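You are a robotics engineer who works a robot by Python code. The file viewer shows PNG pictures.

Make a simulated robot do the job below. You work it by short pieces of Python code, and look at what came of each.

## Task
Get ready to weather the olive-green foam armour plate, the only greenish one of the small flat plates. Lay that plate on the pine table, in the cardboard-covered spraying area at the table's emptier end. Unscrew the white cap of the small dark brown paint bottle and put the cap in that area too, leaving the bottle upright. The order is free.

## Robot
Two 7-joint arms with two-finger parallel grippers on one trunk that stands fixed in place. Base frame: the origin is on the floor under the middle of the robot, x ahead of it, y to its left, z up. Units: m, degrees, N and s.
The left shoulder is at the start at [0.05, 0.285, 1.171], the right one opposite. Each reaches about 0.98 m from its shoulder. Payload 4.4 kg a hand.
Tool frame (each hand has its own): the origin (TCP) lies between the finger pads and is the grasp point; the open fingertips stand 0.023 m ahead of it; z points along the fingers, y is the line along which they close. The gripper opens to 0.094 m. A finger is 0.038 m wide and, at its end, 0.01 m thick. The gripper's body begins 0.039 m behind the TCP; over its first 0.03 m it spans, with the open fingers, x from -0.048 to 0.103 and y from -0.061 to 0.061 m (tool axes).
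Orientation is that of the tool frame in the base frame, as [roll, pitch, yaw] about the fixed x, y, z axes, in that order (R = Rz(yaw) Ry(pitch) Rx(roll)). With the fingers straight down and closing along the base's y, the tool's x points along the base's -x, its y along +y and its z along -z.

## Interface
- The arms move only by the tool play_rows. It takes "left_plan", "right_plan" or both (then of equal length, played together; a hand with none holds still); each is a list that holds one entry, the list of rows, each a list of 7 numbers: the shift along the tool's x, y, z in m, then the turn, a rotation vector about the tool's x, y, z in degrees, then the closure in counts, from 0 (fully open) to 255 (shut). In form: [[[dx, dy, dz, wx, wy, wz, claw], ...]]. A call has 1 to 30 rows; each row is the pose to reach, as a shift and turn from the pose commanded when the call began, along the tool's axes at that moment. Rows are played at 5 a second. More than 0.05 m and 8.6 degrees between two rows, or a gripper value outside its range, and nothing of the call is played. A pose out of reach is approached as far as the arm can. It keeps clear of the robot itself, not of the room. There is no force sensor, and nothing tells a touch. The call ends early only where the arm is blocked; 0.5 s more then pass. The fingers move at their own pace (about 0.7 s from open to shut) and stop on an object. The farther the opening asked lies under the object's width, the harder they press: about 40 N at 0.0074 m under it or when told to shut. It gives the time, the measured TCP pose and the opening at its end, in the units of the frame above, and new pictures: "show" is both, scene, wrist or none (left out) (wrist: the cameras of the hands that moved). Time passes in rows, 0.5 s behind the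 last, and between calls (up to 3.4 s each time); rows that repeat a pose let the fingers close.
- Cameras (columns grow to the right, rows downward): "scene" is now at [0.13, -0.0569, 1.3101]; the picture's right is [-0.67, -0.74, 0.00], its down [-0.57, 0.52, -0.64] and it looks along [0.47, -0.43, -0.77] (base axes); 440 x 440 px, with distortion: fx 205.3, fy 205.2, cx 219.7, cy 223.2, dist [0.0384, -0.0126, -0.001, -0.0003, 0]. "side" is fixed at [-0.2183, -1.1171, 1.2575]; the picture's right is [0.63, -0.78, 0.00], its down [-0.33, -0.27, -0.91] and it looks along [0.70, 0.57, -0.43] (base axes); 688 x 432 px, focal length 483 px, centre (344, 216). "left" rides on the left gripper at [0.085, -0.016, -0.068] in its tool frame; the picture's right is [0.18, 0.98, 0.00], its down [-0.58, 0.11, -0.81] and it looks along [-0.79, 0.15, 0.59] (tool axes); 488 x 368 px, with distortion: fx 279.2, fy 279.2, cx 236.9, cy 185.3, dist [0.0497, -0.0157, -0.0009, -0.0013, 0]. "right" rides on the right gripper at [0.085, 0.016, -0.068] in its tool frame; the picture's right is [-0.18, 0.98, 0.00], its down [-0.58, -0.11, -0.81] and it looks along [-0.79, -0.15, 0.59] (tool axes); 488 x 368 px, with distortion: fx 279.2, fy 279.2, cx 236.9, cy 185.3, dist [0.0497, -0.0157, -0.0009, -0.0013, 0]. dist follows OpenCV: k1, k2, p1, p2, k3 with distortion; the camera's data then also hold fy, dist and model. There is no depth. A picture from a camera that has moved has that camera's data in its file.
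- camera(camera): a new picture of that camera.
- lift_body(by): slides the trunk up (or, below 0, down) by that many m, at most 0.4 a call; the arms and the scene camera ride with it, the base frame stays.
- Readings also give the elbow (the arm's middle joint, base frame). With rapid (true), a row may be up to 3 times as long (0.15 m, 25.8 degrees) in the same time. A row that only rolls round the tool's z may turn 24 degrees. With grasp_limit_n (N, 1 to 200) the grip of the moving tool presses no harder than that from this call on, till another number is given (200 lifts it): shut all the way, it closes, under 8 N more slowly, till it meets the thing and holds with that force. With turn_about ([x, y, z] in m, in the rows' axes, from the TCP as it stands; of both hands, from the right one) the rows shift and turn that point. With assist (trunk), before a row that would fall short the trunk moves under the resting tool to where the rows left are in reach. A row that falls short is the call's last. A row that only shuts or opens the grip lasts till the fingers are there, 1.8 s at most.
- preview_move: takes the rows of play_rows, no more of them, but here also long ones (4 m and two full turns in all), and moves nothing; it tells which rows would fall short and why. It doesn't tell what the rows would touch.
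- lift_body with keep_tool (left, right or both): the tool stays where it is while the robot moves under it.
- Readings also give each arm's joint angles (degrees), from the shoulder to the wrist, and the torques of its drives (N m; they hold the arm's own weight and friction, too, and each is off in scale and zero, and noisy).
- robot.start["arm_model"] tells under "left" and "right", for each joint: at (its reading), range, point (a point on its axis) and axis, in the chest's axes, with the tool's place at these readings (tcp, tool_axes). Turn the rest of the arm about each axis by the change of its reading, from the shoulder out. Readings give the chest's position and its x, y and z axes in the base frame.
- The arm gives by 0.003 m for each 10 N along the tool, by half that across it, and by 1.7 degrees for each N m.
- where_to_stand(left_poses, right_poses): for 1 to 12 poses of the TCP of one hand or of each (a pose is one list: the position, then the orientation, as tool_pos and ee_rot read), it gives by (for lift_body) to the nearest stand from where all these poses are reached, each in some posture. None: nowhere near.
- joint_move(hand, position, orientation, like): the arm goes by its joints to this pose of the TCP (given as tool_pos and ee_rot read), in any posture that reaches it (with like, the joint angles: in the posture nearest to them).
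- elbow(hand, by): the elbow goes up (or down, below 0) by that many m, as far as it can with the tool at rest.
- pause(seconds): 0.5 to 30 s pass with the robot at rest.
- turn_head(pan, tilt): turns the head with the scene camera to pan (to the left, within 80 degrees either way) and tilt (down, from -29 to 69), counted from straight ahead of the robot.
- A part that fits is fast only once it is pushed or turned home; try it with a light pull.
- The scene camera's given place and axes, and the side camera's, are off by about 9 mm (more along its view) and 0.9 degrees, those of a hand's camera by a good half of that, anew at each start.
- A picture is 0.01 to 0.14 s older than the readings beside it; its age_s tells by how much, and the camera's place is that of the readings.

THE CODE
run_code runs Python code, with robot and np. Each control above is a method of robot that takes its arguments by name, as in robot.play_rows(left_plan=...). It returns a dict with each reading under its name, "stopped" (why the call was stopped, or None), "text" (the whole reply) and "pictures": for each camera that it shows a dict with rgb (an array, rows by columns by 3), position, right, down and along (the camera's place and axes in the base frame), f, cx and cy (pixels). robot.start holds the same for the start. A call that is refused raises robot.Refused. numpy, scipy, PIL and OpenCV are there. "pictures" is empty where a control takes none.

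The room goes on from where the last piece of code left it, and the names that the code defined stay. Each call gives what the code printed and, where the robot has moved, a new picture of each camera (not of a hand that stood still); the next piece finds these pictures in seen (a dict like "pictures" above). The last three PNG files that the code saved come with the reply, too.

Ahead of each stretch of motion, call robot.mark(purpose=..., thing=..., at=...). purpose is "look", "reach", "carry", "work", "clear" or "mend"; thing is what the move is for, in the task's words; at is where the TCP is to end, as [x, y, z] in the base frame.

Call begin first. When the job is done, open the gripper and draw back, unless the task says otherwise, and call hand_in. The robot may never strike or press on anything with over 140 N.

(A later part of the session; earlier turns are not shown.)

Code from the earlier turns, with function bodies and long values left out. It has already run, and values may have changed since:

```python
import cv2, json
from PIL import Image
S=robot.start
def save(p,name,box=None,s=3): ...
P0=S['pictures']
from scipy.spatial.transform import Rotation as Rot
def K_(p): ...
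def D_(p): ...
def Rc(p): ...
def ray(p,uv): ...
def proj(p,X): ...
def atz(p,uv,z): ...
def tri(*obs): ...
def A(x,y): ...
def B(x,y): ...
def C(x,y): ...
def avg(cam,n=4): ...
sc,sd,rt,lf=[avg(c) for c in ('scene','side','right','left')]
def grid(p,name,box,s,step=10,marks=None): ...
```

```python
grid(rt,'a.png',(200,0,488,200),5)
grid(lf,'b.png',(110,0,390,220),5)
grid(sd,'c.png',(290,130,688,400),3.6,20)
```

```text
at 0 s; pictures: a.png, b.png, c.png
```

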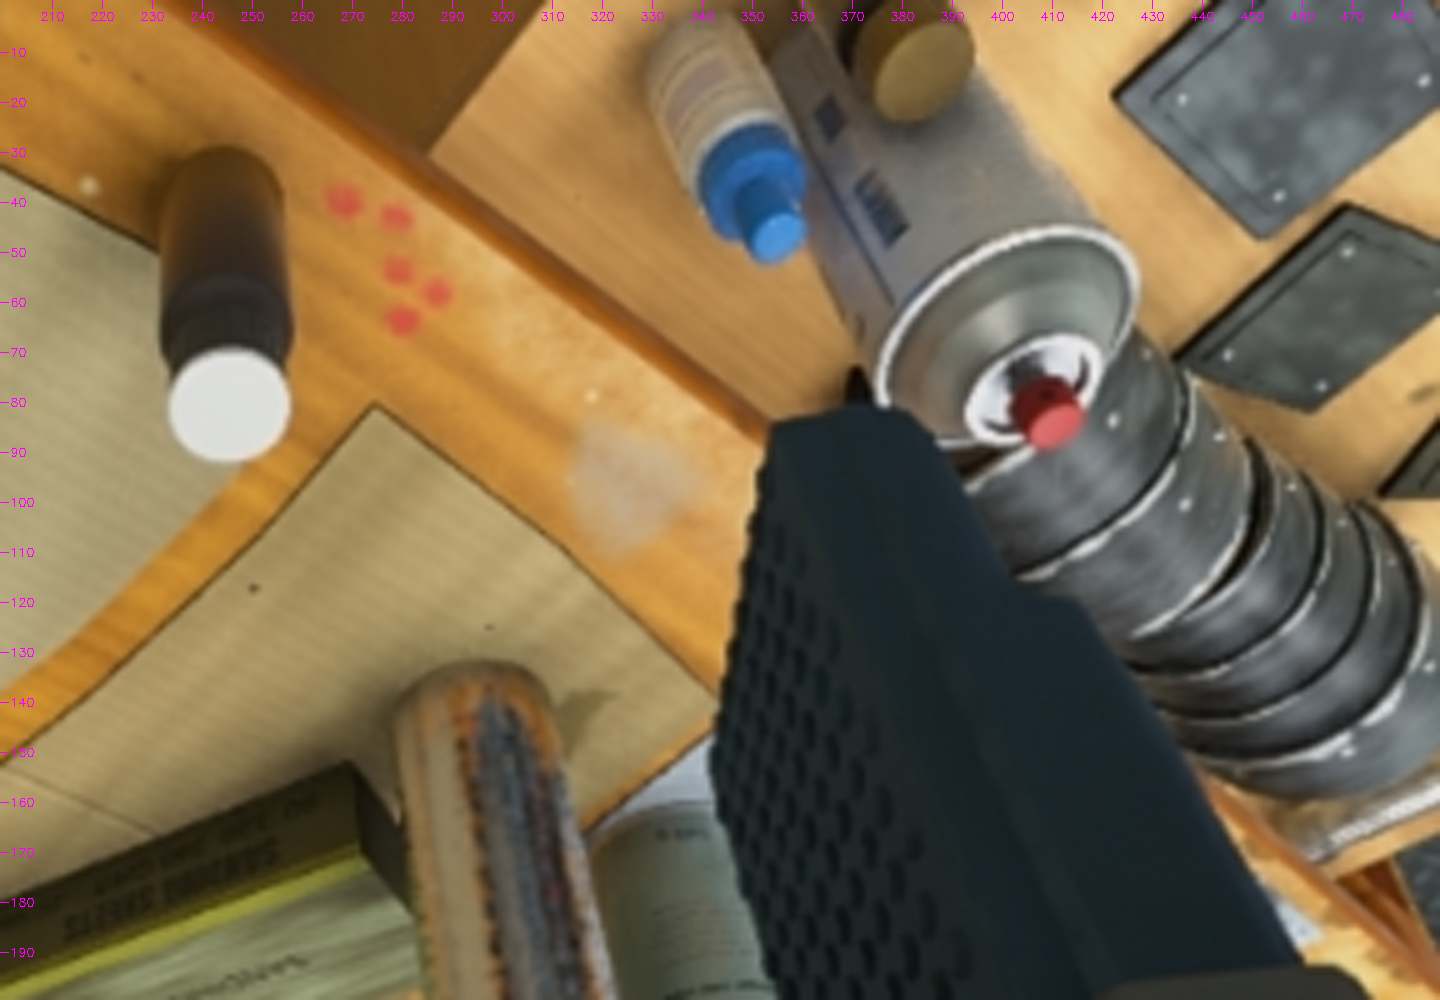

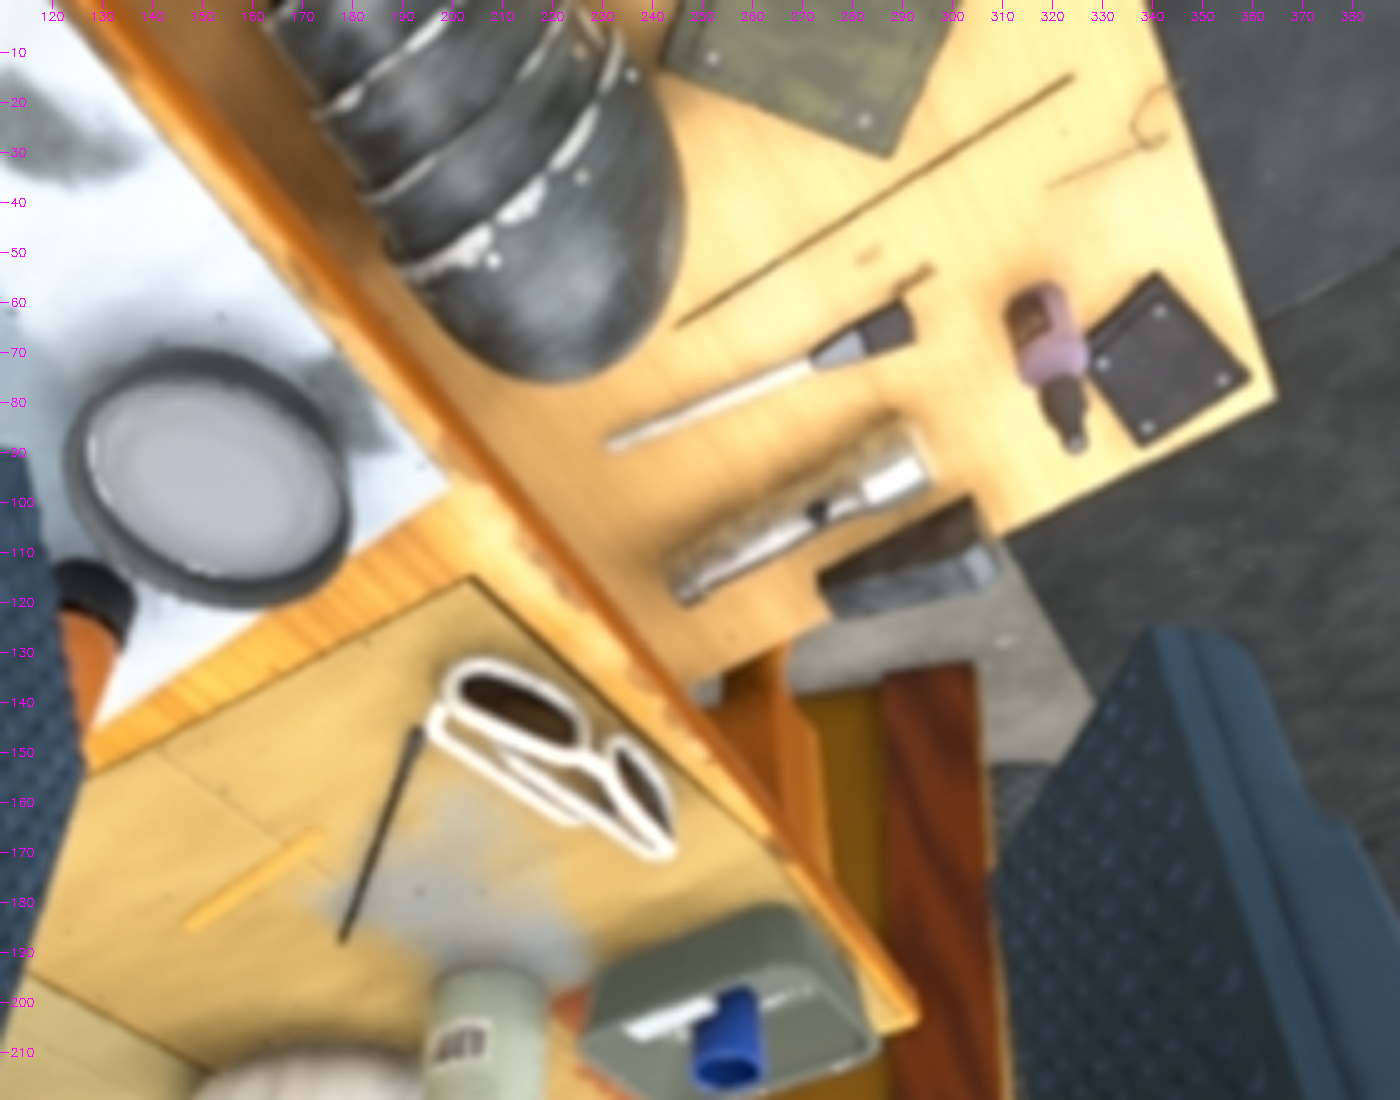

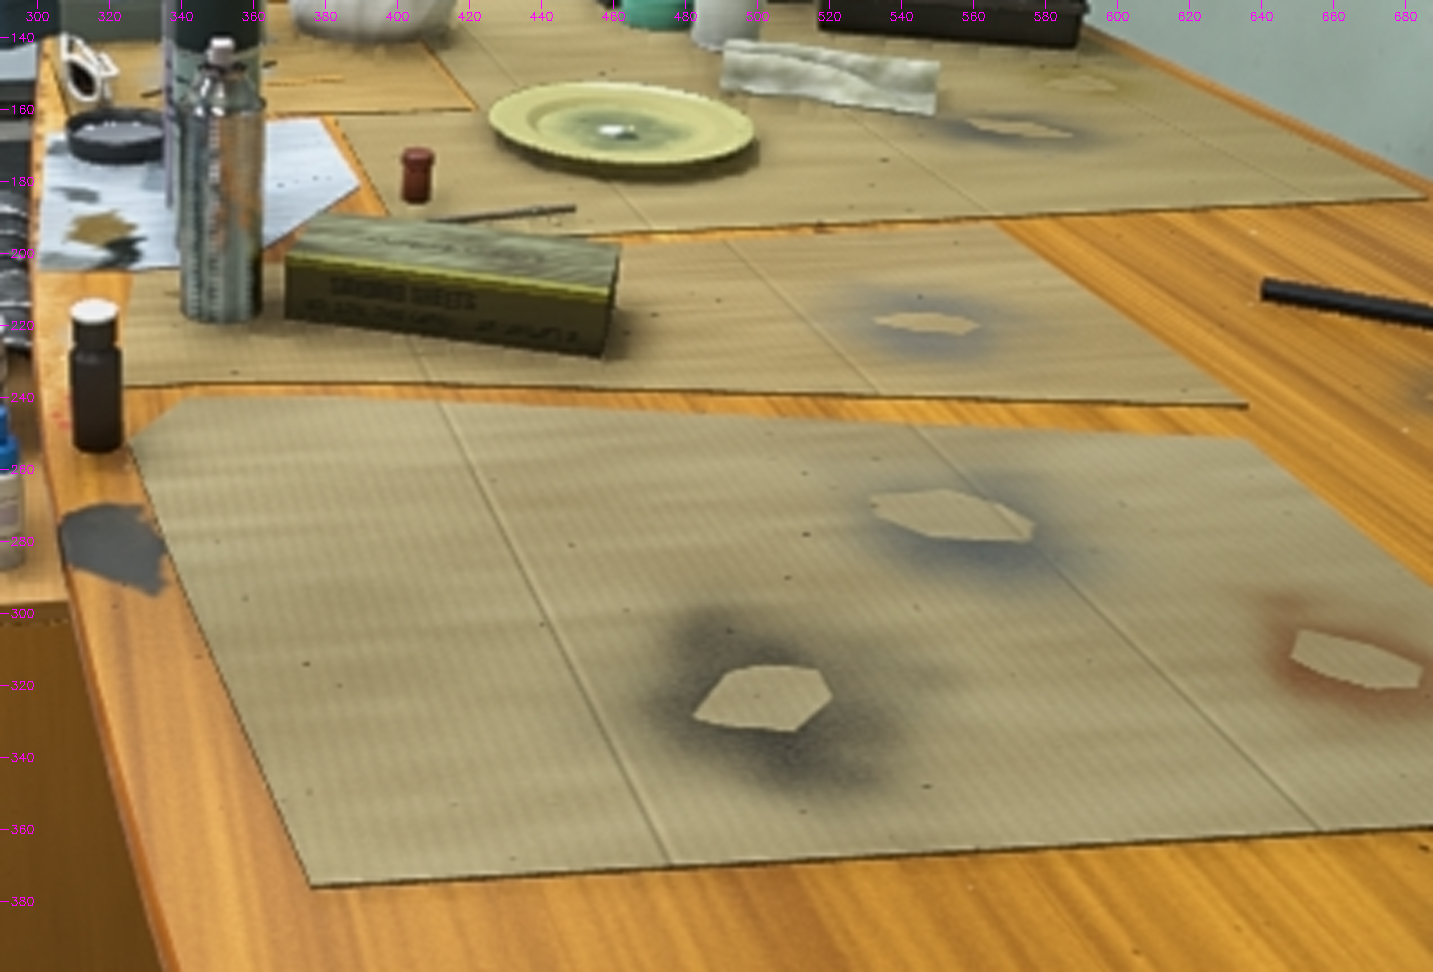

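```python
from scipy.optimize import least_squares
def G(box,s): return lambda x,y:((x+.5)/s-.5+box[0],(y+.5)/s-.5+box[1])
sa=G((0,150),7); sb=G((170,100),7); dc=G((180,120),7); ra=G((200,0),5); lb=G((110,0),5); dd=G((290,130),3.6)
views={'sc':('scene',sc),'sd':('side',sd),'rt':('right',rt),'lf':('left',lf)}
pts={ # name:(plane,{view:uv})
'cap':(None,{'sc':sb(641,605),'sd':dc(954,674),'rt':ra(229,405)}),
'red':(None,{'sc':sb(181,820),'sd':dc(680,598),'rt':ra(1055,424)}),
'blue':(None,{'sc':sb(300,886),'sd':dc(763,868),'rt':ra(778,238)}),
'gold':(None,{'sc':sb(279,988),'sd':dc(630,924),'rt':ra(923,70)}),
'silver':(None,{'sc':sb(273,287),'sd':dc(1202,151)}),
'cb1':('T',{'sc':sb(1321,658),'sd':dd(311,887)}),
'cb2':('T',{'sc':sb(520,652),'sd':dd(183,397)}),
'cb3':('T',{'sc':sb(645,132),'sd':dd(1247,438)}),
'cb4':('T',{'sc':sb(595,115),'sd':dd(1247,406)}),
'cb5':('T',{'sc':sb(230,110),'sd':dd(997,224)}),
'cb6':('T',{'sc':sb(482,697),'rt':ra(375,404)}),
'dot1':('T',{'sc':sb(1032,625),'sd':dd(306,664)}),
'dot2':('T',{'rt':ra(254,588),'sd':dc(1227,794)}),
'rd1':('T',{'rt':ra(344,200),'sc':sb(569,756),'sd':dc(897,897)}),
'rd2':('T',{'rt':ra(397,217),'sc':sb(544,763),'sd':dc(880,880)}),
'cb7':('T',{'lf':lb(471,576),'sc':sa(657,331)}),
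'pap':('T',{'lf':lb(452,488),'sc':sa(703,368),'sd':dc(860,328)}),
'shc':('S',{'lf':lb(1277,399),'sc':sa(78,986),'sd':dc(364,494)}),
'l1':('S',{'lf':lb(1073,76),'sc':sa(502,938),'sd':dc(390,634)}),
'l2':('S',{'lf':lb(676,327),'sc':sa(668,633)}),
'g1':('R',{'lf':lb(865,121),'sc':sa(633,802)}),
'g1x':None,
'k1':('R',{'lf':lb(1223,380),'sc':sa(151,945),'sd':dc(395,500)}),
'k2':('R',{'lf':lb(1160,312),'sc':sa(270,919)}),
'k3':('R',{'lf':lb(1103,364),'sc':sa(284,866)}),
'k4':('R',{'lf':lb(1147,427),'sc':sa(190,874)}),
'm1':('R',{'sc':sa(833,934),'sd':dc(360,773)}),
'm2':('R',{'sc':sa(968,899),'sd':dc(395,836)}),
'm3':('R',{'sc':sa(918,974),'sd':dc(304,823)}),
'm4':('R',{'sc':sa(889,860),'sd':dc(445,780)}),
'n1':('R',{'sc':sa(1020,781),'sd':dc(549,836),'rt':ra(1347,251)}),
'o1':('R',{'sc':sa(1221,779),'sd':dc(555,956),'rt':ra(1183,99)}),
'o2':('R',{'sd':dc(560,881),'rt':ra(1279,196)}),
'o3':('R',{'sd':dc(446,887),'rt':ra(1424,80)}),
'q1':('R',{'sc':sb(262,1137),'sd':dc(537,1124)}),
'ptip':(None,{'lf':lb(1075,443),'sc':sa(250,741),'sd':dc(482,373)}),
}
del pts['g1x']
pts['g1']=('R',{'lf':lb(865,121),'sc':sa(654,865)})
pts['g2']=('R',{'lf':lb(713,58),'sc':sa(633,802)})
def corr(p,c):
    q=dict(p);R=Rc(p); 
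    u,_,vt=np.linalg.svd(R);R=u@vt
    q['position']=np.array(p['position'])+R.T@c[:3]
    R2=Rot.from_rotvec(c[3:]).as_matrix()@R
    q['right'],q['down'],q['along']=R2; return q
CN=['scene','side','right','left']
def BA(pts,views,known={},verbose=True,sig=0.5):
    names=list(pts)
    X0=[tri(*[(views[v][1],uv) for v,uv in pts[n][1].items()])[0] for n in names]
    x0=np.r_[np.zeros(24),0.78,0.58,0.588,np.ravel(X0)]
    def res(x,lab=None):
        cs={c:x[6*i:6*i+6] for i,c in enumerate(CN)}
        V={v:corr(p,cs[c]) for v,(c,p) in views.items()}
        pl={'T':x[24],'S':x[25],'R':x[26]};r=[]
        X=x[27:].reshape(-1,3)
        for v in V:
            idx=[i for i,n in enumerate(names) if v in pts[n][1]]
            if idx:
                e=proj(V[v],X[idx])-np.array([pts[names[i]][1][v] for i in idx]); r+=list(e.ravel()/sig)
                if lab is not None: lab+=[(names[i],v,ee.round(1)) for i,ee in zip(idx,e)]
        for i,n in enumerate(names):
            if pts[n][0]: r.append((X[i,2]-pl[pts[n][0]])/0.001)
        for n,(Xk,ob) in known.items():
            for v,uv in ob.items():
                e=proj(V[v],Xk)[0]-uv; r+=list(e/1.0)
                if lab is not None: lab.append((n,v,e.round(1)))
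        for c in CN:
            k=1 if c in('scene','side') else .55
            r+=list(cs[c][:3]/(np.array([.005,.005,.008])*k))+list(cs[c][3:]/(np.radians(.55)*k))
        return np.array(r)
    s=least_squares(res,x0,loss='soft_l1',f_scale=2,x_scale=0.01)
    lab=[];res(s.x,lab)
    cov=np.linalg.inv(s.jac.T@s.jac); sdv=np.sqrt(np.diag(cov))
    cs={c:s.x[6*i:6*i+6] for i,c in enumerate(CN)}
    X=dict(zip(names,s.x[27:].reshape(-1,3)))
    if verbose:
        print('planes',s.x[24:27].round(4),sdv[24:27].round(4))
        for c in CN: print(c,(cs[c][:3]*1000).round(1),np.degrees(cs[c][3:]).round(2))
        print('big',[l for l in lab if np.abs(l[2]).max()>0.9])
    return cs,X,s.x[24:27],dict(zip(names,sdv[27:].reshape(-1,3)))
cs,X,pl,SD=BA(pts,views)
for n in X: print(n,X[n].round(4),SD[n].round(4))
```

```text
planes [0.7736 0.5951 0.6023] [0.0038 0.0055 0.0049]
scene [-1.7  0.3  6.2] [ 0.32  0.3  -0.18]
side [-4.  -1.3 -4.2] [-0.8   0.02 -0.09]
right [-1.2  0.3  6.4] [-0.06 -0.08  0.21]
left [ 0.9  0.2 -4.2] [-0.15 -0.08 -0.25]
big [('g1', 'sc', array([-3.1, -8.8])), ('g2', 'sc', array([17.6, -8. ])), ('g2', 'lf', array([1.4, 0.1]))]
cap [ 0.4312 -0.5083  0.8568] [0.0033 0.0024 0.0035]
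red [ 0.5194 -0.2952  0.7942] [0.0037 0.0025 0.0039]
blue [ 0.5006 -0.3502  0.7131] [0.0036 0.0024 0.0043]
gold [ 0.4724 -0.3098  0.689 ] [0.0035 0.0025 0.0044]
silver [ 0.6207 -0.449   0.9603] [0.0041 0.0028 0.0033]
cb1 [ 0.2135 -0.8176  0.7736] [0.0036 0.0037 0.0039]
cb2 [ 0.5042 -0.5126  0.774 ] [0.0037 0.0028 0.0038]
cb3 [ 0.856  -1.027   0.7735] [0.0065 0.0055 0.0039]
cb4 [ 0.9017 -1.0188  0.7735] [0.0067 0.0055 0.0039]
cb5 [ 1.1155 -0.8104  0.7737] [0.0078 0.0049 0.0039]
cb6 [ 0.4929 -0.4742  0.7735] [0.0036 0.0025 0.0039]
dot1 [ 0.3302 -0.7308  0.774 ] [0.0035 0.0033 0.0038]
dot2 [ 0.5511 -0.517   0.7742] [0.0039 0.0027 0.0038]
rd1 [ 0.4348 -0.4781  0.7728] [0.0033 0.0024 0.0038]
rd2 [ 0.4413 -0.4652  0.7726] [0.0033 0.0024 0.0039]
cb7 [ 0.86   -0.0845  0.7737] [0.0058 0.0034 0.0039]
pap [ 0.8211 -0.0941  0.7735] [0.0053 0.0032 0.0039]
shc [0.832  0.2936 0.595 ] [0.0065 0.006  0.0056]
l1 [0.7162 0.1334 0.5951] [0.0053 0.0046 0.0055]
l2 [ 0.8474 -0.0011  0.5951] [0.0063 0.004  0.0056]
g1 [0.7428 0.055  0.6018] [0.0053 0.0041 0.005 ]
k1 [0.8239 0.2588 0.6023] [0.0061 0.0055 0.005 ]
k2 [0.7979 0.2126 0.6025] [0.0058 0.0051 0.005 ]
k3 [0.826  0.1993 0.6024] [0.006  0.0051 0.005 ]
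k4 [0.8534 0.2355 0.6024] [0.0063 0.0054 0.005 ]
m1 [0.5998 0.0089 0.6023] [0.0045 0.0038 0.0049]
m2 [ 0.5708 -0.0503  0.6021] [0.0043 0.0035 0.0049]
m3 [ 0.552  -0.0127  0.6024] [0.0043 0.0037 0.0049]
m4 [ 0.6174 -0.0293  0.6028] [0.0046 0.0037 0.0049]
n1 [ 0.6129 -0.1035  0.6023] [0.0044 0.0033 0.0049]
o1 [ 0.5423 -0.1849  0.6023] [0.004  0.0029 0.0049]
o2 [ 0.5857 -0.1376  0.6023] [0.0043 0.0033 0.0049]
o3 [ 0.552  -0.1064  0.6024] [0.0041 0.0034 0.0049]
q1 [ 0.4523 -0.2751  0.6024] [0.0037 0.0028 0.0049]
ptip [0.8075 0.157  0.7014] [0.006  0.0048 0.0052]
g2 [ 0.7322 -0.0079  0.6021] [0.0052 0.0042 0.005 ]
at 0 s; pictures: none, as the robot has not moved
```

```python
pts['g1']=('R',{'lf':lb(865,121),'sc':sa(633,802)})
pts['g2']=('R',{'lf':lb(713,58),'sc':sa(766,739)})
cs,X,pl,SD=BA(pts,views)
def pose(r,h): return np.array(r[h+'_tool_pos']),Rot.from_euler('xyz',r[h+'_ee_rot'],degrees=True).as_matrix()
def tips(r,h):
    p,R=pose(r,h);w=r[h+'_width']/2
    return np.array([p+R@np.array([x,s*y,.023]) for s in(-1,1) for y in (w,w+.01) for x in(-.019,.019)])
scc,sdc,rtc,lfc=[corr(p,cs[c]) for c,p in views.values()]
grid(scc,'a.png',(270,100,340,170),14,marks=proj(scc,tips(S,'right')))
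grid(sdc,'b.png',(195,20,325,150),9,marks=np.r_[proj(sdc,tips(S,'right')),proj(sdc,tips(S,'left'))])
grid(scc,'c.png',(0,80,110,170),10,marks=proj(scc,tips(S,'left')))
print(proj(rtc,tips(S,'right')).round(1),proj(lfc,tips(S,'left')).round(1))
```

```text
planes [0.7726 0.5937 0.6014] [0.0038 0.0056 0.0049]
scene [-3.1  0.8  6. ] [ 0.33  0.23 -0.19]
side [-4.4 -1.1 -5.5] [-0.78 -0.02 -0.12]
right [-0.9  0.   6.6] [-0.07 -0.05  0.2 ]
left [ 0.2  0.4 -5.1] [-0.05 -0.14 -0.08]
big []
[[151.1 172.9]
 [108.7 112. ]
 [132.1 175.1]
 [ 84.7 115.4]
 [348.9 149.5]
 [365.   71.9]
 [372.9 146.5]
 [397.3  66.5]] [[131.7 150.3]
 [119.7  81. ]
 [109.5 147.6]
 [ 90.7  76.1]
 [314.1 172.6]
 [350.5 117.4]
 [331.6 174.7]
 [372.1 120.6]]
at 0 s; pictures: a.png, b.png, c.png
```

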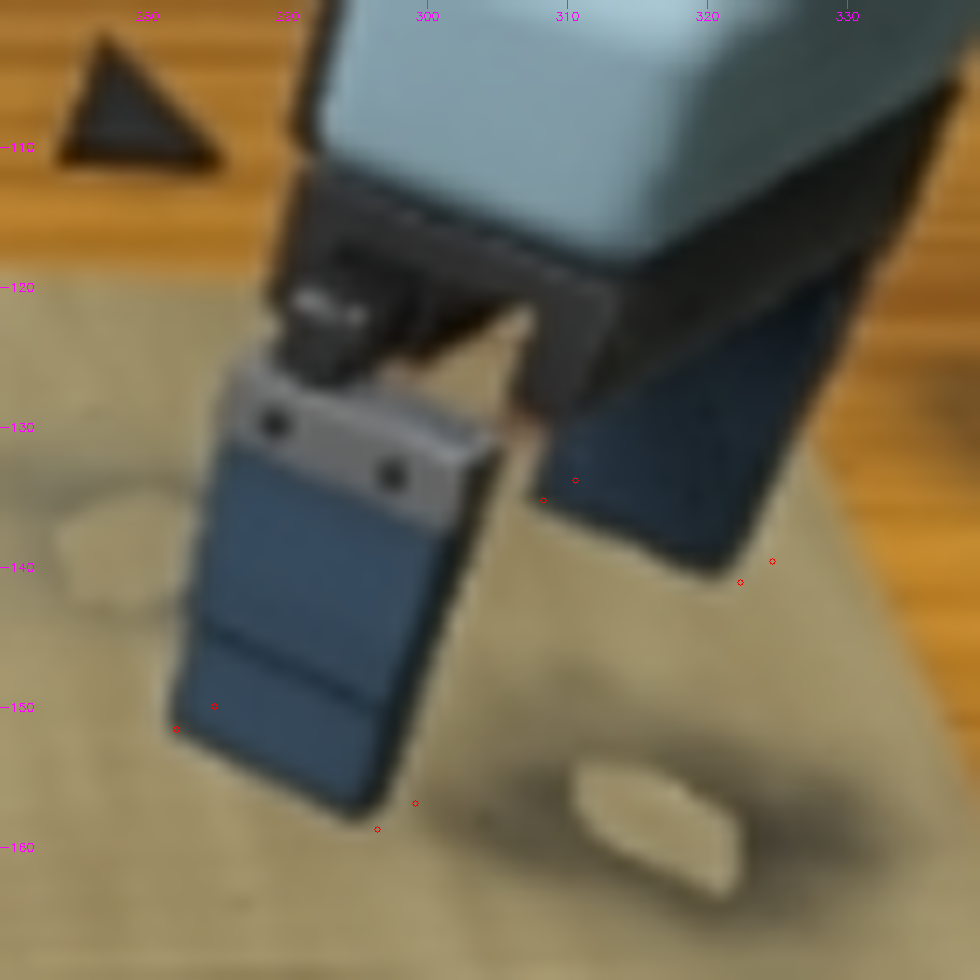

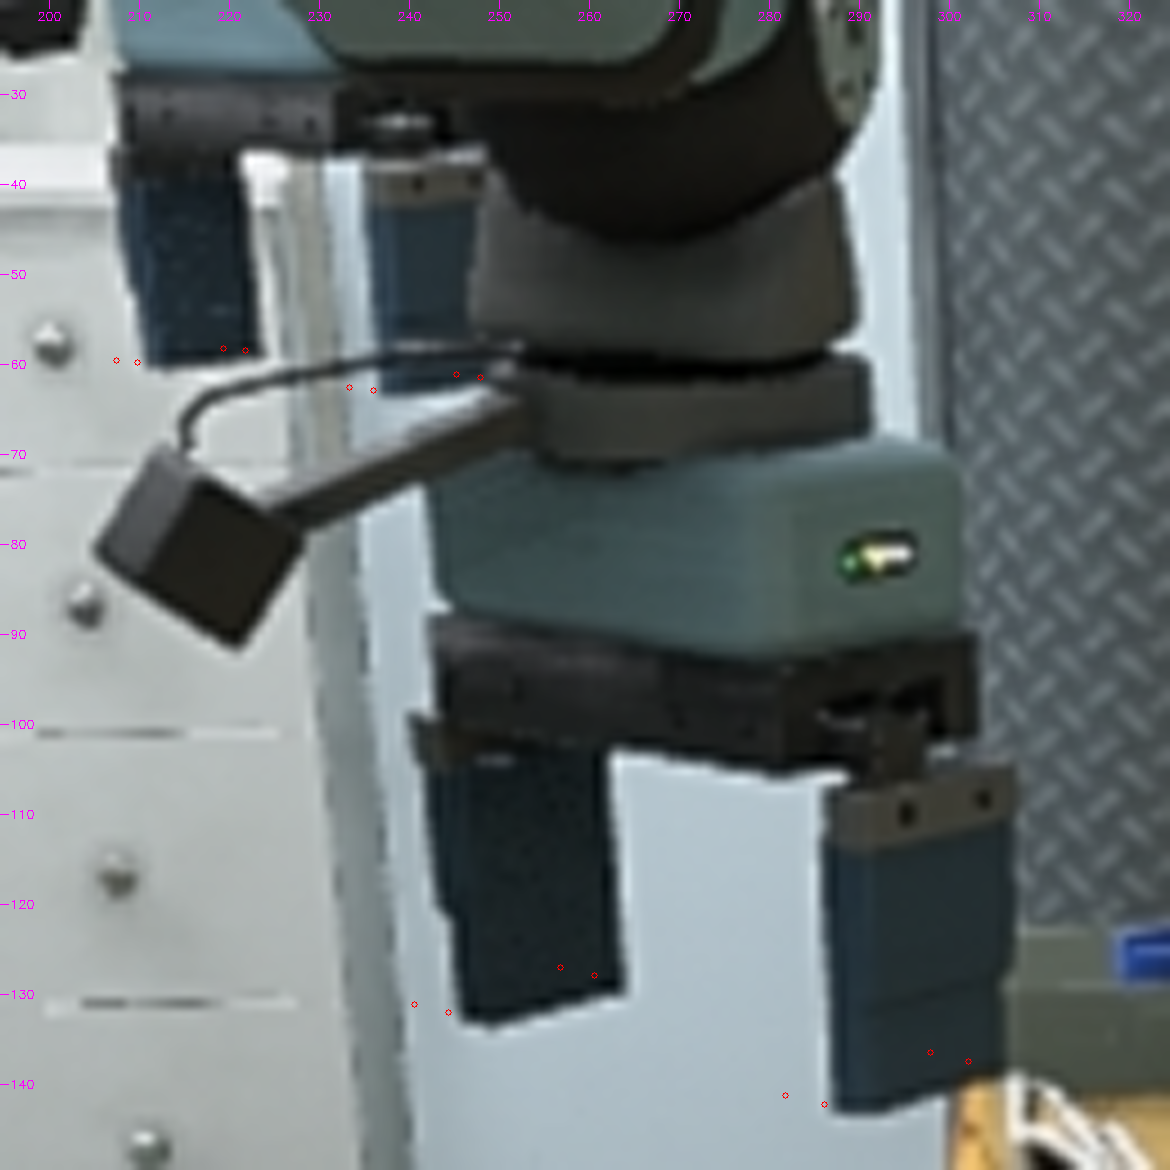

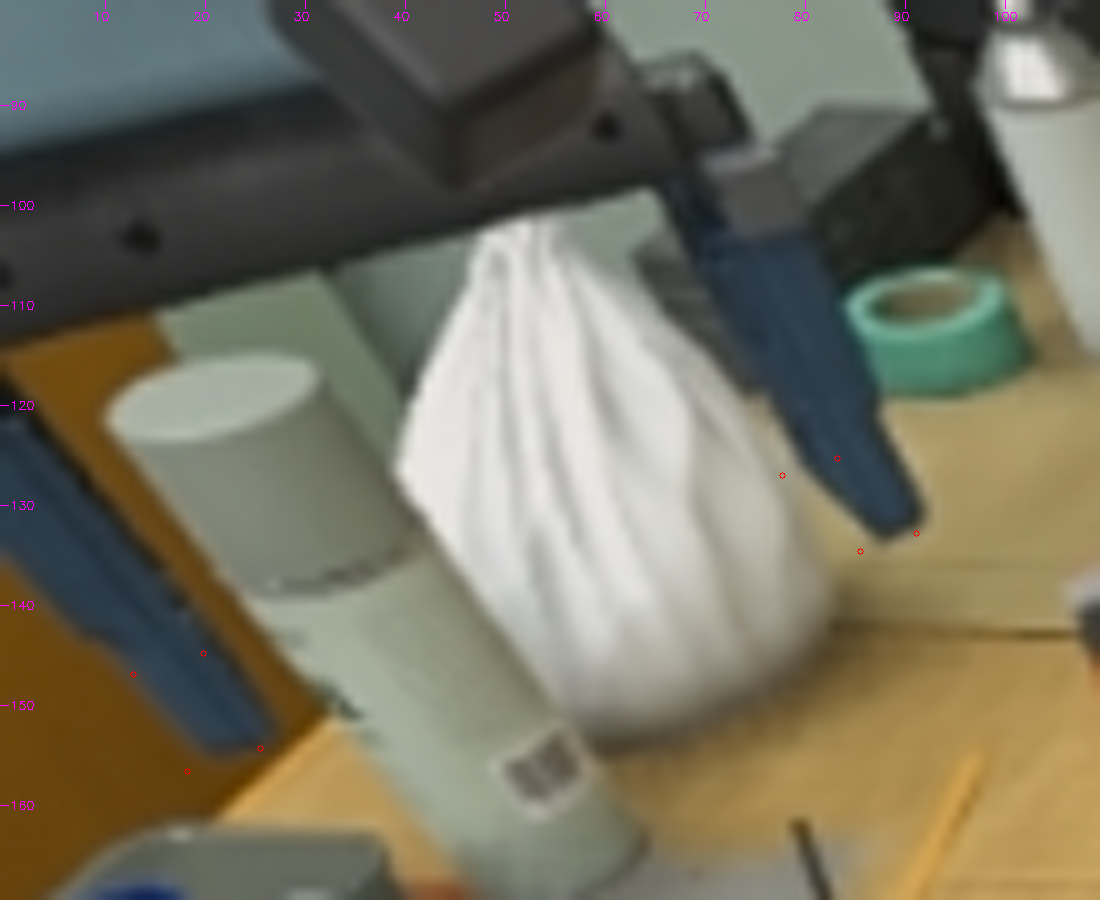

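```python
def tp(r,h,v): p,R=pose(r,h); return p+R@np.array(v)
f1=G((195,20),9);f2=G((270,100),14);f3=G((0,80),10)
known={
'r-o':(tp(S,'right',[0,-.056,.023]),{'sd':f1(937,1096)}),
'r+i':(tp(S,'right',[0,.047,.023]),{'sd':f1(559,1010)}),
'l+i':(tp(S,'left',[0,.047,.023]),{'sd':f1(214,363)}),
'r+o':(tp(S,'right',[0,.056,.023]),{'sc':f2(265,775)}),
'r-i':(tp(S,'right',[0,-.047,.023]),{'sc':f2(623,538)}),
'l-f':(tp(S,'left',[.0175,-.052,.023]),{'sc':f3(905,532)}),
'l+f':(tp(S,'left',[.0175,.052,.023]),{'sc':f3(243,748)}),
}
cs,X,pl,SD=BA(pts,views,known)
scc,sdc,rtc,lfc=[corr(p,cs[c]) for c,p in views.values()]
for n in ['cap','red','blue','gold','silver','cb1','cb2','cb3','cb6','g1','g2','shc','pap','cb7']: print(n,X[n].round(4),SD[n].round(4))
grid(rtc,'a.png',(60,50,420,260),4,marks=proj(rtc,tips(S,'right')))
grid(lfc,'b.png',(60,50,420,260),4,marks=proj(lfc,tips(S,'left')))
zt=pl[2]-.002
pc=[atz(scc,sa(*u),zt) for u in [(597,803),(797,713),(827,802),(632,905)]]
print(np.round(pc,4),[np.linalg.norm(pc[i]-pc[i-1]).round(4) for i in range(4)])
print([atz(lfc,lb(*u),zt).round(4) for u in [(889,157),(661,67)]])
print([atz(sdc,dc(*u),zt).round(4) for u in [(540,631),(416,677),(535,737)]])
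```

```text
planes [0.7767 0.5983 0.6059] [0.0018 0.0036 0.0026]
scene [-3.3  3.1  1.3] [ 0.33  0.16 -0.18]
side [-11.4  -3.9  -5.2] [-0.77 -0.03 -0.11]
right [ 1.5 -0.9  2.3] [-0.13 -0.16  0.16]
left [ 1.6 -0.2 -8.1] [-0.17 -0.32 -0.14]
big []
cap [ 0.4263 -0.5041  0.8597] [0.0015 0.0015 0.0017]
red [ 0.5146 -0.2917  0.797 ] [0.0018 0.0014 0.002 ]
blue [ 0.4957 -0.3464  0.7162] [0.0018 0.0014 0.0024]
gold [ 0.4676 -0.3061  0.6922] [0.0018 0.0015 0.0025]
silver [ 0.6158 -0.4447  0.9628] [0.0022 0.0018 0.0016]
cb1 [ 0.2086 -0.8127  0.7768] [0.0022 0.0025 0.002 ]
cb2 [ 0.4991 -0.5084  0.777 ] [0.0021 0.002  0.0019]
cb3 [ 0.8498 -1.0225  0.7766] [0.0048 0.0043 0.0021]
cb6 [ 0.4878 -0.47    0.7766] [0.0018 0.0016 0.002 ]
g1 [0.7385 0.0568 0.6058] [0.0032 0.0023 0.0028]
g2 [ 0.7276 -0.0096  0.6059] [0.0031 0.0021 0.0028]
shc [0.8259 0.2949 0.5983] [0.0042 0.0038 0.0036]
pap [ 0.816  -0.0919  0.7766] [0.0031 0.0019 0.002 ]
cb7 [ 0.855  -0.0823  0.7768] [0.0035 0.002  0.0021]
[[ 0.7509  0.0714  0.6039]
 [ 0.7329 -0.0307  0.6039]
 [ 0.6686 -0.0184  0.6039]
 [ 0.6799  0.0797  0.6039]] [np.float64(0.0715), np.float64(0.1036), np.float64(0.0655), np.float64(0.0987)]
[array([0.7509, 0.0714, 0.6039]), array([ 0.7354, -0.0283,  0.6039])]
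[array([0.7525, 0.0714, 0.6039]), array([0.6793, 0.0759, 0.6039]), array([ 0.6704, -0.0179,  0.6039])]
at 0 s; pictures: a.png, b.png
```

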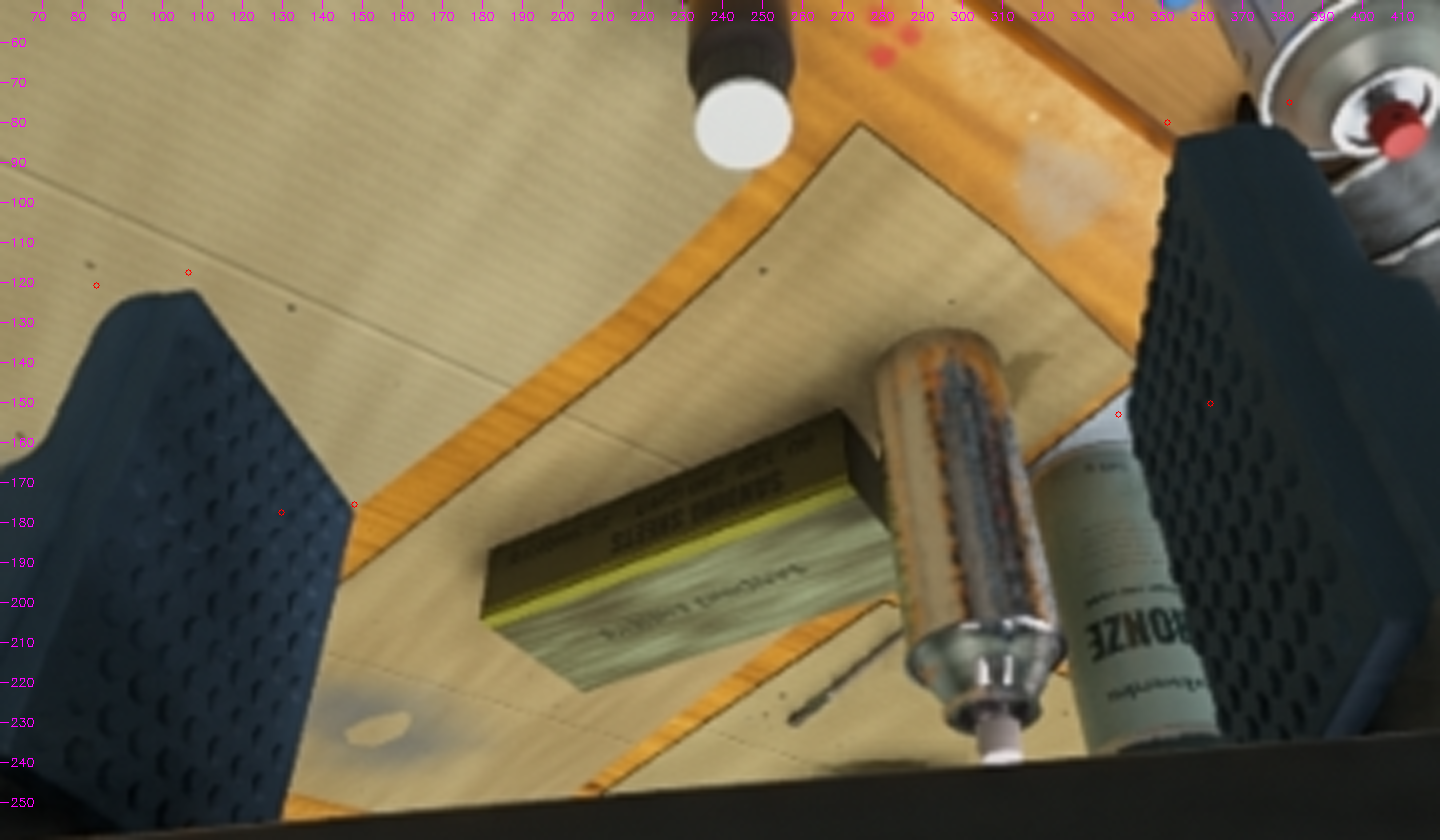

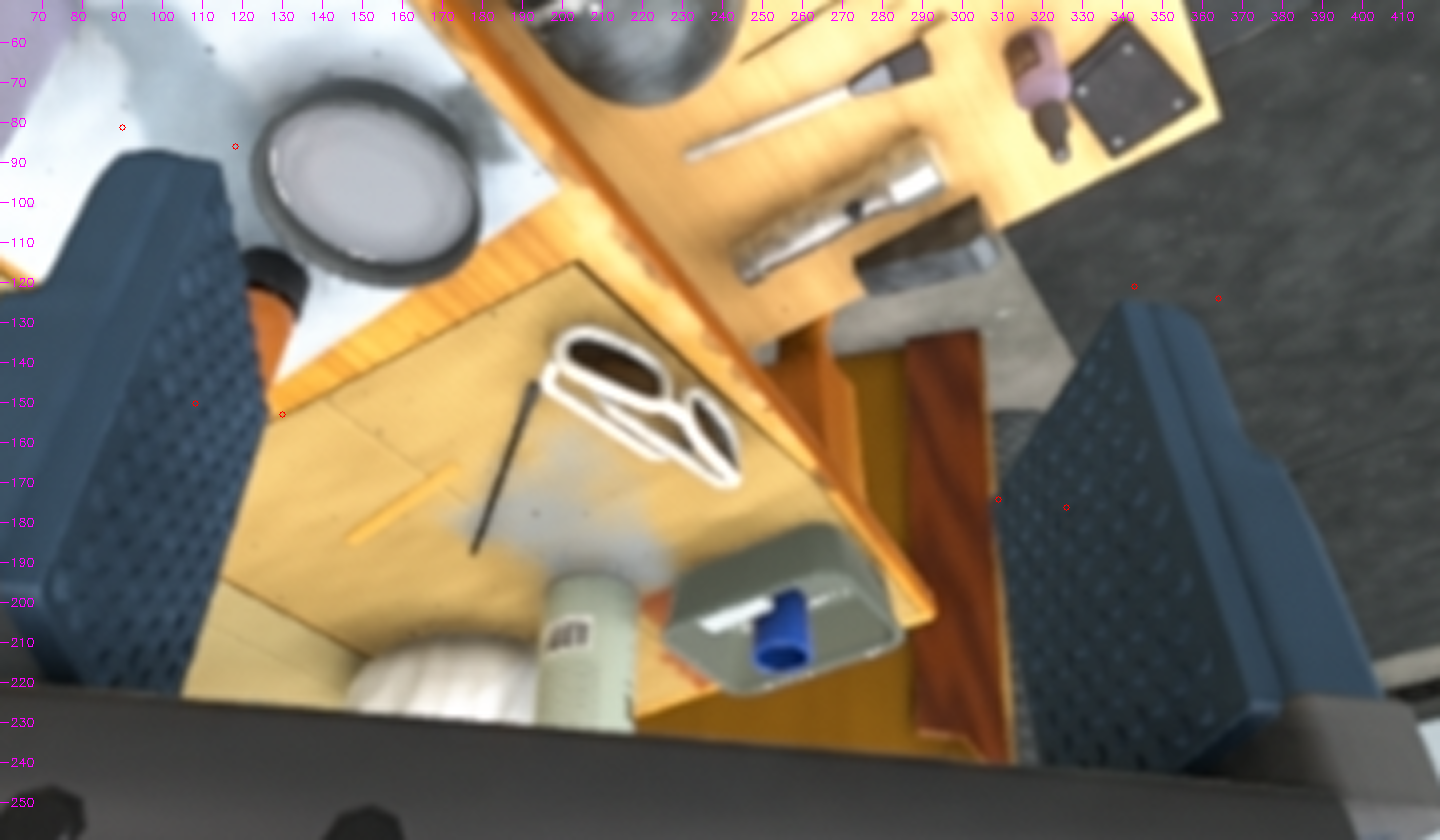

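```python
g4=G((60,50),4)
hw=.0175
known.update({
'rt1':(tp(S,'right',[hw,-.047,.023]),{'rt':g4(195,291)}),'rt2':(tp(S,'right',[-hw,-.047,.023]),{'rt':g4(354,509)}),
'rt3':(tp(S,'right',[hw,.047,.023]),{'rt':g4(1178,140)}),'rt4':(tp(S,'right',[-hw,.047,.023]),{'rt':g4(1130,412)}),
'lf1':(tp(S,'left',[hw,-.047,.023]),{'lf':g4(220,166)}),'lf2':(tp(S,'left',[-hw,-.047,.023]),{'lf':g4(273,425)}),
'lf3':(tp(S,'left',[hw,.047,.023]),{'lf':g4(1122,301)}),'lf4':(tp(S,'left',[-hw,.047,.023]),{'lf':g4(993,503)})})
cs,X,pl,SD=BA(pts,views,known)
scc,sdc,rtc,lfc=[corr(p,cs[c]) for c,p in views.values()]
for n in ['cap','red','g1','g2']: print(n,X[n].round(4),SD[n].round(4))
def eul(R): return list(Rot.from_matrix(R).as_euler('xyz',degrees=True).round(2))
def Rdown(yaw): return Rot.from_euler('xyz',[180,0,yaw],degrees=True).as_matrix()
def Rside(az,el=0,camdown=True):
    a,e=np.radians([az,el]); z=np.array([np.cos(a)*np.cos(e),np.sin(a)*np.cos(e),np.sin(e)])
    y=np.array([-np.sin(a),np.cos(a),0])*(1 if camdown else -1); return np.c_[np.cross(y,z),y,z]
def P6(p,R): return [float(v) for v in list(p)+eul(R)]
for az in(-45,-70,-90):
    print(az,robot.where_to_stand(left_poses=[P6([.426,-.504,.81],Rside(az))])['text'])
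print(robot.where_to_stand(right_poses=[P6([.709,.025,.622],Rdown(81))])['text'])
print(robot.where_to_stand(right_poses=[P6([.709,.025,.622],Rdown(81)),P6([.426,-.504,.869],Rdown(180)),P6([.4,-.72,.8],Rdown(81))])['text'])
AM=S['arm_model']
def FK(h,q,cz=1.1711):
    m=AM[h];R=np.eye(3);t=np.zeros(3);P=[]
    for i in range(7):
        pt=np.array(m['point'][i]);ax=np.array(m['axis'][i]);ax=ax/np.linalg.norm(ax)
        P.append(R@pt+t)
        Ri=Rot.from_rotvec(ax*np.radians(q[i]-m['at'][i])).as_matrix()
        t=R@(pt-Ri@pt)+t;R=R@Ri
    o=np.array([0,0,cz])
    return R@np.array(m['tcp'])+t+o,R@np.array(m['tool_axes']).T,np.array(P)+o
def IK(h,p,R,q0,cz=1.1711,w=1e-4):
    lo,hi=np.array(AM[h]['range']).T
    def f(q):
        a,b,_=FK(h,q,cz); return np.r_[(a-p)*10,Rot.from_matrix(b@R.T).as_rotvec(),w*(q-q0)]
    s=least_squares(f,np.clip(q0,lo+1,hi-1),bounds=(lo,hi)); return s.x,np.linalg.norm(s.fun[:6])
print(FK('right',AM['right']['at'])[:2])
```

```text
planes [0.7759 0.5974 0.6051] [0.0017 0.0033 0.0023]
scene [-3.6  3.1  1. ] [ 0.38  0.12 -0.19]
side [-11.6  -3.4  -5.9] [-0.76 -0.04 -0.14]
right [ 0.7 -1.8  3.9] [-0.22 -0.24  0.02]
left [ 2.9 -1.4 -7.1] [-0.17 -0.21 -0.22]
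big [('lf2', 'lf', array([-1. , -2.6]))]
cap [ 0.4258 -0.5042  0.8591] [0.0012 0.0008 0.0016]
red [ 0.5144 -0.292   0.7962] [0.0016 0.0012 0.0019]
g1 [0.7384 0.0573 0.605 ] [0.0026 0.002  0.0025]
g2 [ 0.7275 -0.009   0.6051] [0.0026 0.0018 0.0025]
code8:19: UserWarning: Gimbal lock detected. Setting third angle to zero since it is not possible to uniquely determine all angles.
  print(az,robot.where_to_stand(left_poses=[P6([.426,-.504,.81],Rside(az))])['text'])
-45 by: None
-70 by: None
-90 by: None
by: -0.2
by: -0.2
(array([ 0.3315, -0.4991,  1.0674]), array([[-1.e+00, -8.e-04, -1.e-04],
       [-8.e-04,  1.e+00,  6.e-04],
       [ 1.e-04,  6.e-04, -1.e+00]]))
at 0 s; pictures: scene, side
```

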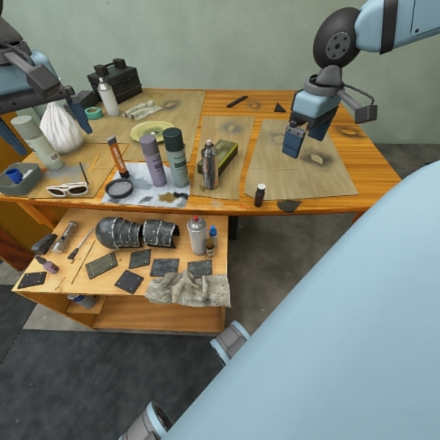

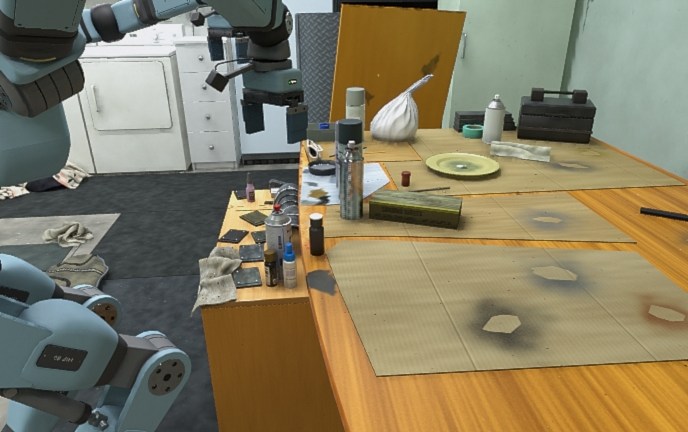

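```python
import warnings; warnings.filterwarnings('ignore')
np.set_printoptions(suppress=True,linewidth=160)
def interp(p0,R0,p1,R1,n,yaw=None):
    rv=Rot.from_matrix(R1@R0.T).as_rotvec()
    return [(p0+(np.array(p1)-p0)*t,Rot.from_rotvec(rv*t).as_matrix()@R0) for t in np.linspace(0,1,n+1)[1:]]
def sim(h,q,way,cz=1.1711,n=8):
    q=np.array(q,float)
    for p,R in way:
        p0,R0,_=FK(h,q,cz)
        for a,b in interp(p0,R0,p,R,n): q,e=IK(h,a,b,q,cz)
        print(np.round(p,3),np.round(eul(R)),'q',q.round(0),'elbow',FK(h,q,cz)[2][3].round(2),'err',round(e,4))
    return q
qr=AM['right']['at'];ql=AM['left']['at']
for H in ([.42,-.2,1.0],[.45,-.1,1.0]):
    sim('right',qr,[([.426,-.504,.869],Rdown(180)),([.426,-.504,.95],Rdown(180)),(H,Rdown(180))])
    for az in (-45,-60,-90):
        sim('left',ql,[(np.array(H)-[0,0,.075],Rside(az,0))])
```

```text
[ 0.426 -0.504  0.869] [180.   0. 180.] q [  4.  77. -17. 118.  72. -85.  31.] elbow [ 0.08 -0.69  1.07] err 0.0
[ 0.426 -0.504  0.95 ] [180.   0. 180.] q [  7.  82. -12. 121.  81. -90.  32.] elbow [ 0.08 -0.7   1.11] err 0.0
[ 0.42 -0.2   1.  ] [180.   0. 180.] q [  55.   42.  -53.  131.   77. -115.   78.] elbow [ 0.32 -0.55  1.  ] err 0.0
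[ 0.42  -0.2    0.925] [45. 90.  0.] q [ 109.  -23. -130.  109. -164.   79.  -42.] elbow [0.41 0.11 1.28] err 0.3647
[ 0.42  -0.2    0.925] [60. 90.  0.] q [  21.    3.  -61.  108. -164.   25. -172.] elbow [0.21 0.29 0.78] err 0.1126
[ 0.42  -0.2    0.925] [90. 90.  0.] q [  57.   13.  -91.  102. -160.   -2. -143.] elbow [0.4  0.36 0.95] err 0.0
[ 0.426 -0.504  0.869] [180.   0. 180.] q [  4.  77. -17. 118.  72. -85.  31.] elbow [ 0.08 -0.69  1.07] err 0.0
[ 0.426 -0.504  0.95 ] [180.   0. 180.] q [  7.  82. -12. 121.  81. -90.  32.] elbow [ 0.08 -0.7   1.11] err 0.0
[ 0.45 -0.1   1.  ] [180.   0. 180.] q [  62.   27.  -61.  121.   74. -115.   84.] elbow [ 0.39 -0.46  1.  ] err 0.0
[ 0.45  -0.1    0.925] [45. 90.  0.] q [ 117.  -23. -141.  118. -164.   84.  -27.] elbow [0.4  0.11 1.33] err 0.4037
[ 0.45  -0.1    0.925] [60. 90.  0.] q [  19.   14.  -55.  116. -163.   23. -172.] elbow [0.19 0.37 0.79] err 0.0
[ 0.45  -0.1    0.925] [90. 90.  0.] q [  64.   26.  -96.  107. -148.  -11. -151.] elbow [0.4  0.45 1.  ] err 0.0
at 0 s; pictures: none, as the robot has not moved
```

```python
ql=np.array(ql);qr=np.array(qr)
for H in ([.43,-.15,.90],[.48,-.12,.93]):
  for cd,az,el in [(1,-70,0),(1,-90,0),(1,-105,0),(1,-90,-10),(0,-60,20),(0,-75,20),(0,-45,20)]:
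    print(cd,az,el,end=' ')
    sim('left',ql,[(np.array(H),Rside(az,el,cd))])
def rows_to(p0,R0,way):
    return [list(R0.T@(np.array(p)-p0))+list(np.degrees(Rot.from_matrix(R0.T@R).as_rotvec()))+[c] for p,R,c in way]
def fl(rows): return [[[float(v) for v in r] for r in rows]]
pL,RL=pose(S,'left');pR,RR=pose(S,'right')
for cd,az,el in [(1,-90,0),(1,-75,0),(0,-60,20)]:
    w=[(a,b,0) for a,b in interp(pL,RL,[.43,-.10,.90],Rside(az,el,cd),20)]
    r=robot.preview_move(left_plan=fl(rows_to(pL,RL,w)));print(cd,az,el,r['text'])
```

```text
1 -70 0 [ 0.43 -0.15  0.9 ] [70. 90.  0.] q [  30.   15.  -69.  109. -164.   15. -162.] elbow [0.26 0.38 0.82] err 0.0
1 -90 0 [ 0.43 -0.15  0.9 ] [90. 90.  0.] q [  57.   20.  -93.  103. -157.   -7. -147.] elbow [0.39 0.41 0.95] err 0.0
1 -105 0 [ 0.43 -0.15  0.9 ] [105.  90.   0.] q [  80.   12. -118.   97. -133.  -31. -155.] elbow [0.46 0.36 1.09] err 0.0
1 -90 -10 [ 0.43 -0.15  0.9 ] [-180.   80.   90.] q [  65.   19.  -99.  105. -144.    1. -154.] elbow [0.42 0.4  1.  ] err 0.0
0 -60 20 [ 0.43 -0.15  0.9 ] [  0. -70. 120.] q [  22.   12.  -68.  104. -108.  -14.  -49.] elbow [0.22 0.35 0.79] err 0.0001
0 -75 20 [ 0.43 -0.15  0.9 ] [  0. -70. 105.] q [  8.   1. -45. 101. -70.  27. -95.] elbow [0.12 0.28 0.76] err 0.0
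0 -45 20 [ 0.43 -0.15  0.9 ] [  0. -70. 135.] q [   1.   -2.  -50.  104. -134.   -6.  -48.] elbow [0.07 0.25 0.75] err 0.0
1 -70 0 [ 0.48 -0.12  0.93] [70. 90.  0.] q [  40.   20.  -71.  108. -164.   12. -151.] elbow [0.31 0.41 0.87] err 0.0
1 -90 0 [ 0.48 -0.12  0.93] [90. 90.  0.] q [  68.   22.  -99.  102. -143.  -14. -151.] elbow [0.42 0.43 1.02] err 0.0
1 -105 0 [ 0.48 -0.12  0.93] [105.  90.   0.] q [  91.   12. -127.   95. -126.  -41. -153.] elbow [0.46 0.35 1.17] err 0.0
1 -90 -10 [ 0.48 -0.12  0.93] [-180.   80.   90.] q [  79.   21. -108.  104. -127.   -9. -160.] elbow [0.44 0.42 1.09] err 0.0001
0 -60 20 [ 0.48 -0.12  0.93] [  0. -70. 120.] q [  8.   0. -42. 104. -81.  16. -87.] elbow [0.12 0.27 0.76] err 0.0001
0 -75 20 [ 0.48 -0.12  0.93] [  0. -70. 105.] q [ 14.   4. -43. 101. -68.  28. -89.] elbow [0.17 0.3  0.77] err 0.0
0 -45 20 [ 0.48 -0.12  0.93] [  0. -70. 135.] q [   5.   -2.  -44.  105. -129.    0.  -49.] elbow [0.1  0.26 0.75] err 0.0
1 -90 0 every row is in reach
1 -75 0 every row is in reach
0 -60 20 every row is in reach
at 0 s; pictures: scene, side
```

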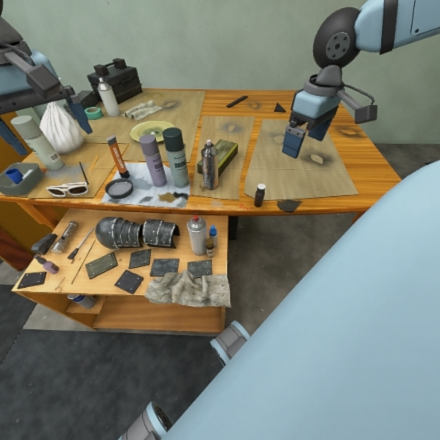

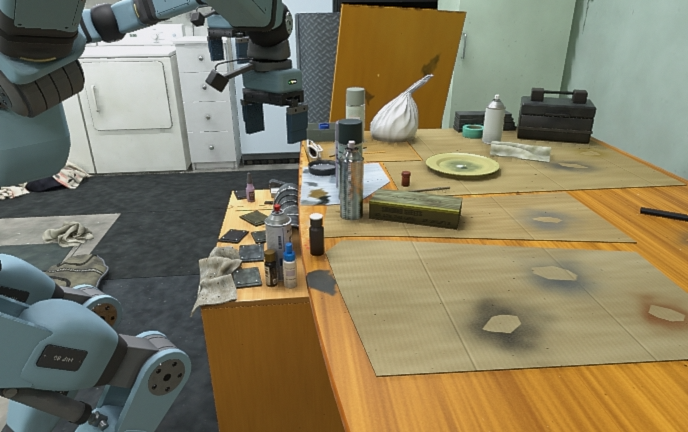

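```python
from scipy.ndimage import gaussian_filter1d
CMD={'left':[pL.copy(),RL.copy(),0],'right':[pR.copy(),RR.copy(),0]}
def cnt(w): return float(np.clip(255*(1-w/0.094),0,255))
def dense(h,way,smooth=0.06):
    p,R,c=CMD[h];Ps=[p];Qs=[Rot.from_matrix(R).as_quat()];Cs=[c]
    for p1,R1,c1 in way:
        p1=np.array(p1,float)
        L=max(np.linalg.norm(p1-p)/.05,np.degrees(Rot.from_matrix(R1@R.T).magnitude())/8.6,0.05)
        n=max(2,int(L*40))
        for k,(a,b) in enumerate(interp(p,R,p1,R1,n)):
            q=Rot.from_matrix(b).as_quat(); q=q if q@Qs[-1]>0 else -q
            Ps.append(a);Qs.append(q);Cs.append(c+(c1-c)*(k+1)/n)
        p,R,c=p1,R1,c1
    Z=np.c_[np.array(Ps),np.array(Qs),np.array(Cs)]
    sg=min(smooth*len(Z),30)
    if sg>.5:
        m=min(len(Z)-1,int(4*sg)+1)
        E=np.r_[2*Z[0]-Z[m:0:-1],Z,2*Z[-1]-Z[-2:-m-2:-1]]
        Z=gaussian_filter1d(E,sg,axis=0,mode='nearest')[m:-m]
    return Z
def nrows(Z,speed): return max(2,int(np.ceil(len(Z)/40/speed*1.34)))
def sample(Z,n):
    t=np.linspace(0,1,n+1)[1:];a=.25;v=1/(1-a)
    s=np.where(t<a,v*t*t/(2*a),np.where(t>1-a,1-v*(1-t)**2/(2*a),v*(t-a/2)))
    idx=s*(len(Z)-1);W=np.array([np.interp(idx,np.arange(len(Z)),Z[:,k]) for k in range(8)]).T
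    return [(w[:3],Rot.from_quat(w[3:7]).as_matrix(),float(np.clip(round(w[7]),0,255))) for w in W]
last=S
def brief(r,hs=('left','right')):
    print('t',r['t'],'stopped',r['stopped'],'chest z',r['chest position'][2])
    for h in hs: print(h,r[h+'_tool_pos'],r[h+'_ee_rot'],'w',r[h+'_width'],'q',r[h+'_joint angles'],'tq',r[h+'_joint torques'],'elb',r[h+'_elbow'],'cmd',CMD[h][0].round(4))
def play(seqs,preview=False,**kw):
    global last
    args={h+'_plan':fl(rows_to(CMD[h][0],CMD[h][1],s)) for h,s in seqs.items()}
    if preview:
        r=robot.preview_move(**args);print(len(list(seqs.values())[0]),'rows:',r['text']);return r
    r=robot.play_rows(**args,**kw);last=r
    for h,s in seqs.items():
        CMD[h]=[np.array(s[-1][0]),s[-1][1],s[-1][2]]
        if r['stopped']: CMD[h][:2]=pose(r,h)
    if r['stopped']: print(r['text'])
    brief(r,list(seqs));return r
def move(speed=.8,n=None,preview=False,smooth=.06,left=None,right=None,**kw):
    Zs={h:dense(h,w,smooth) for h,w in(('left',left),('right',right)) if w}
    n=n or min(30,max(nrows(Z,speed) for Z in Zs.values()))
    return play({h:sample(Z,n) for h,Z in Zs.items()},preview,**kw)
Hxy=np.array([.44,-.16])
wl=[([.44,-.07,.905],Rside(-90),cnt(.07))]
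wr=[([.42,-.503,.96],Rdown(110),cnt(.07)),([.4258,-.5042,.902],Rdown(95),cnt(.06))]
r=move(left=wl,right=wr,preview=True)
if 'every row' in r['text']:
    robot.mark(purpose='reach',thing='white cap of the small dark brown paint bottle',at=[.4258,-.5042,.902])
    r=move(left=wl,right=wr)
```

```text
24 rows: every row is in reach
t 5.5 stopped None chest z 1.1709
left [0.4394, -0.0687, 0.9089] [-121.2, 89.8, 149.0] w 0.071 q [62.5, 30.1, -97.6, 109.2, -149.4, -12.8, -151.2] tq [20.56, 0.19, 9.19, 5.41, 0.29, -1.16, -0.01] elb [0.3801, 0.4789, 0.9948] cmd [ 0.44  -0.07   0.905]
right [0.4249, -0.5043, 0.9024] [-179.9, 0.0, 94.9] w 0.0596 q [-30.2, 117.1, -2.0, 119.7, 96.2, -49.2, 119.3] tq [14.42, 17.21, 7.37, -1.24, -0.05, 0.36, -0.34] elb [0.1597, -0.6604, 1.3231] cmd [ 0.4258 -0.5042  0.902 ]
at 5 s; pictures: scene, right, left, side
```

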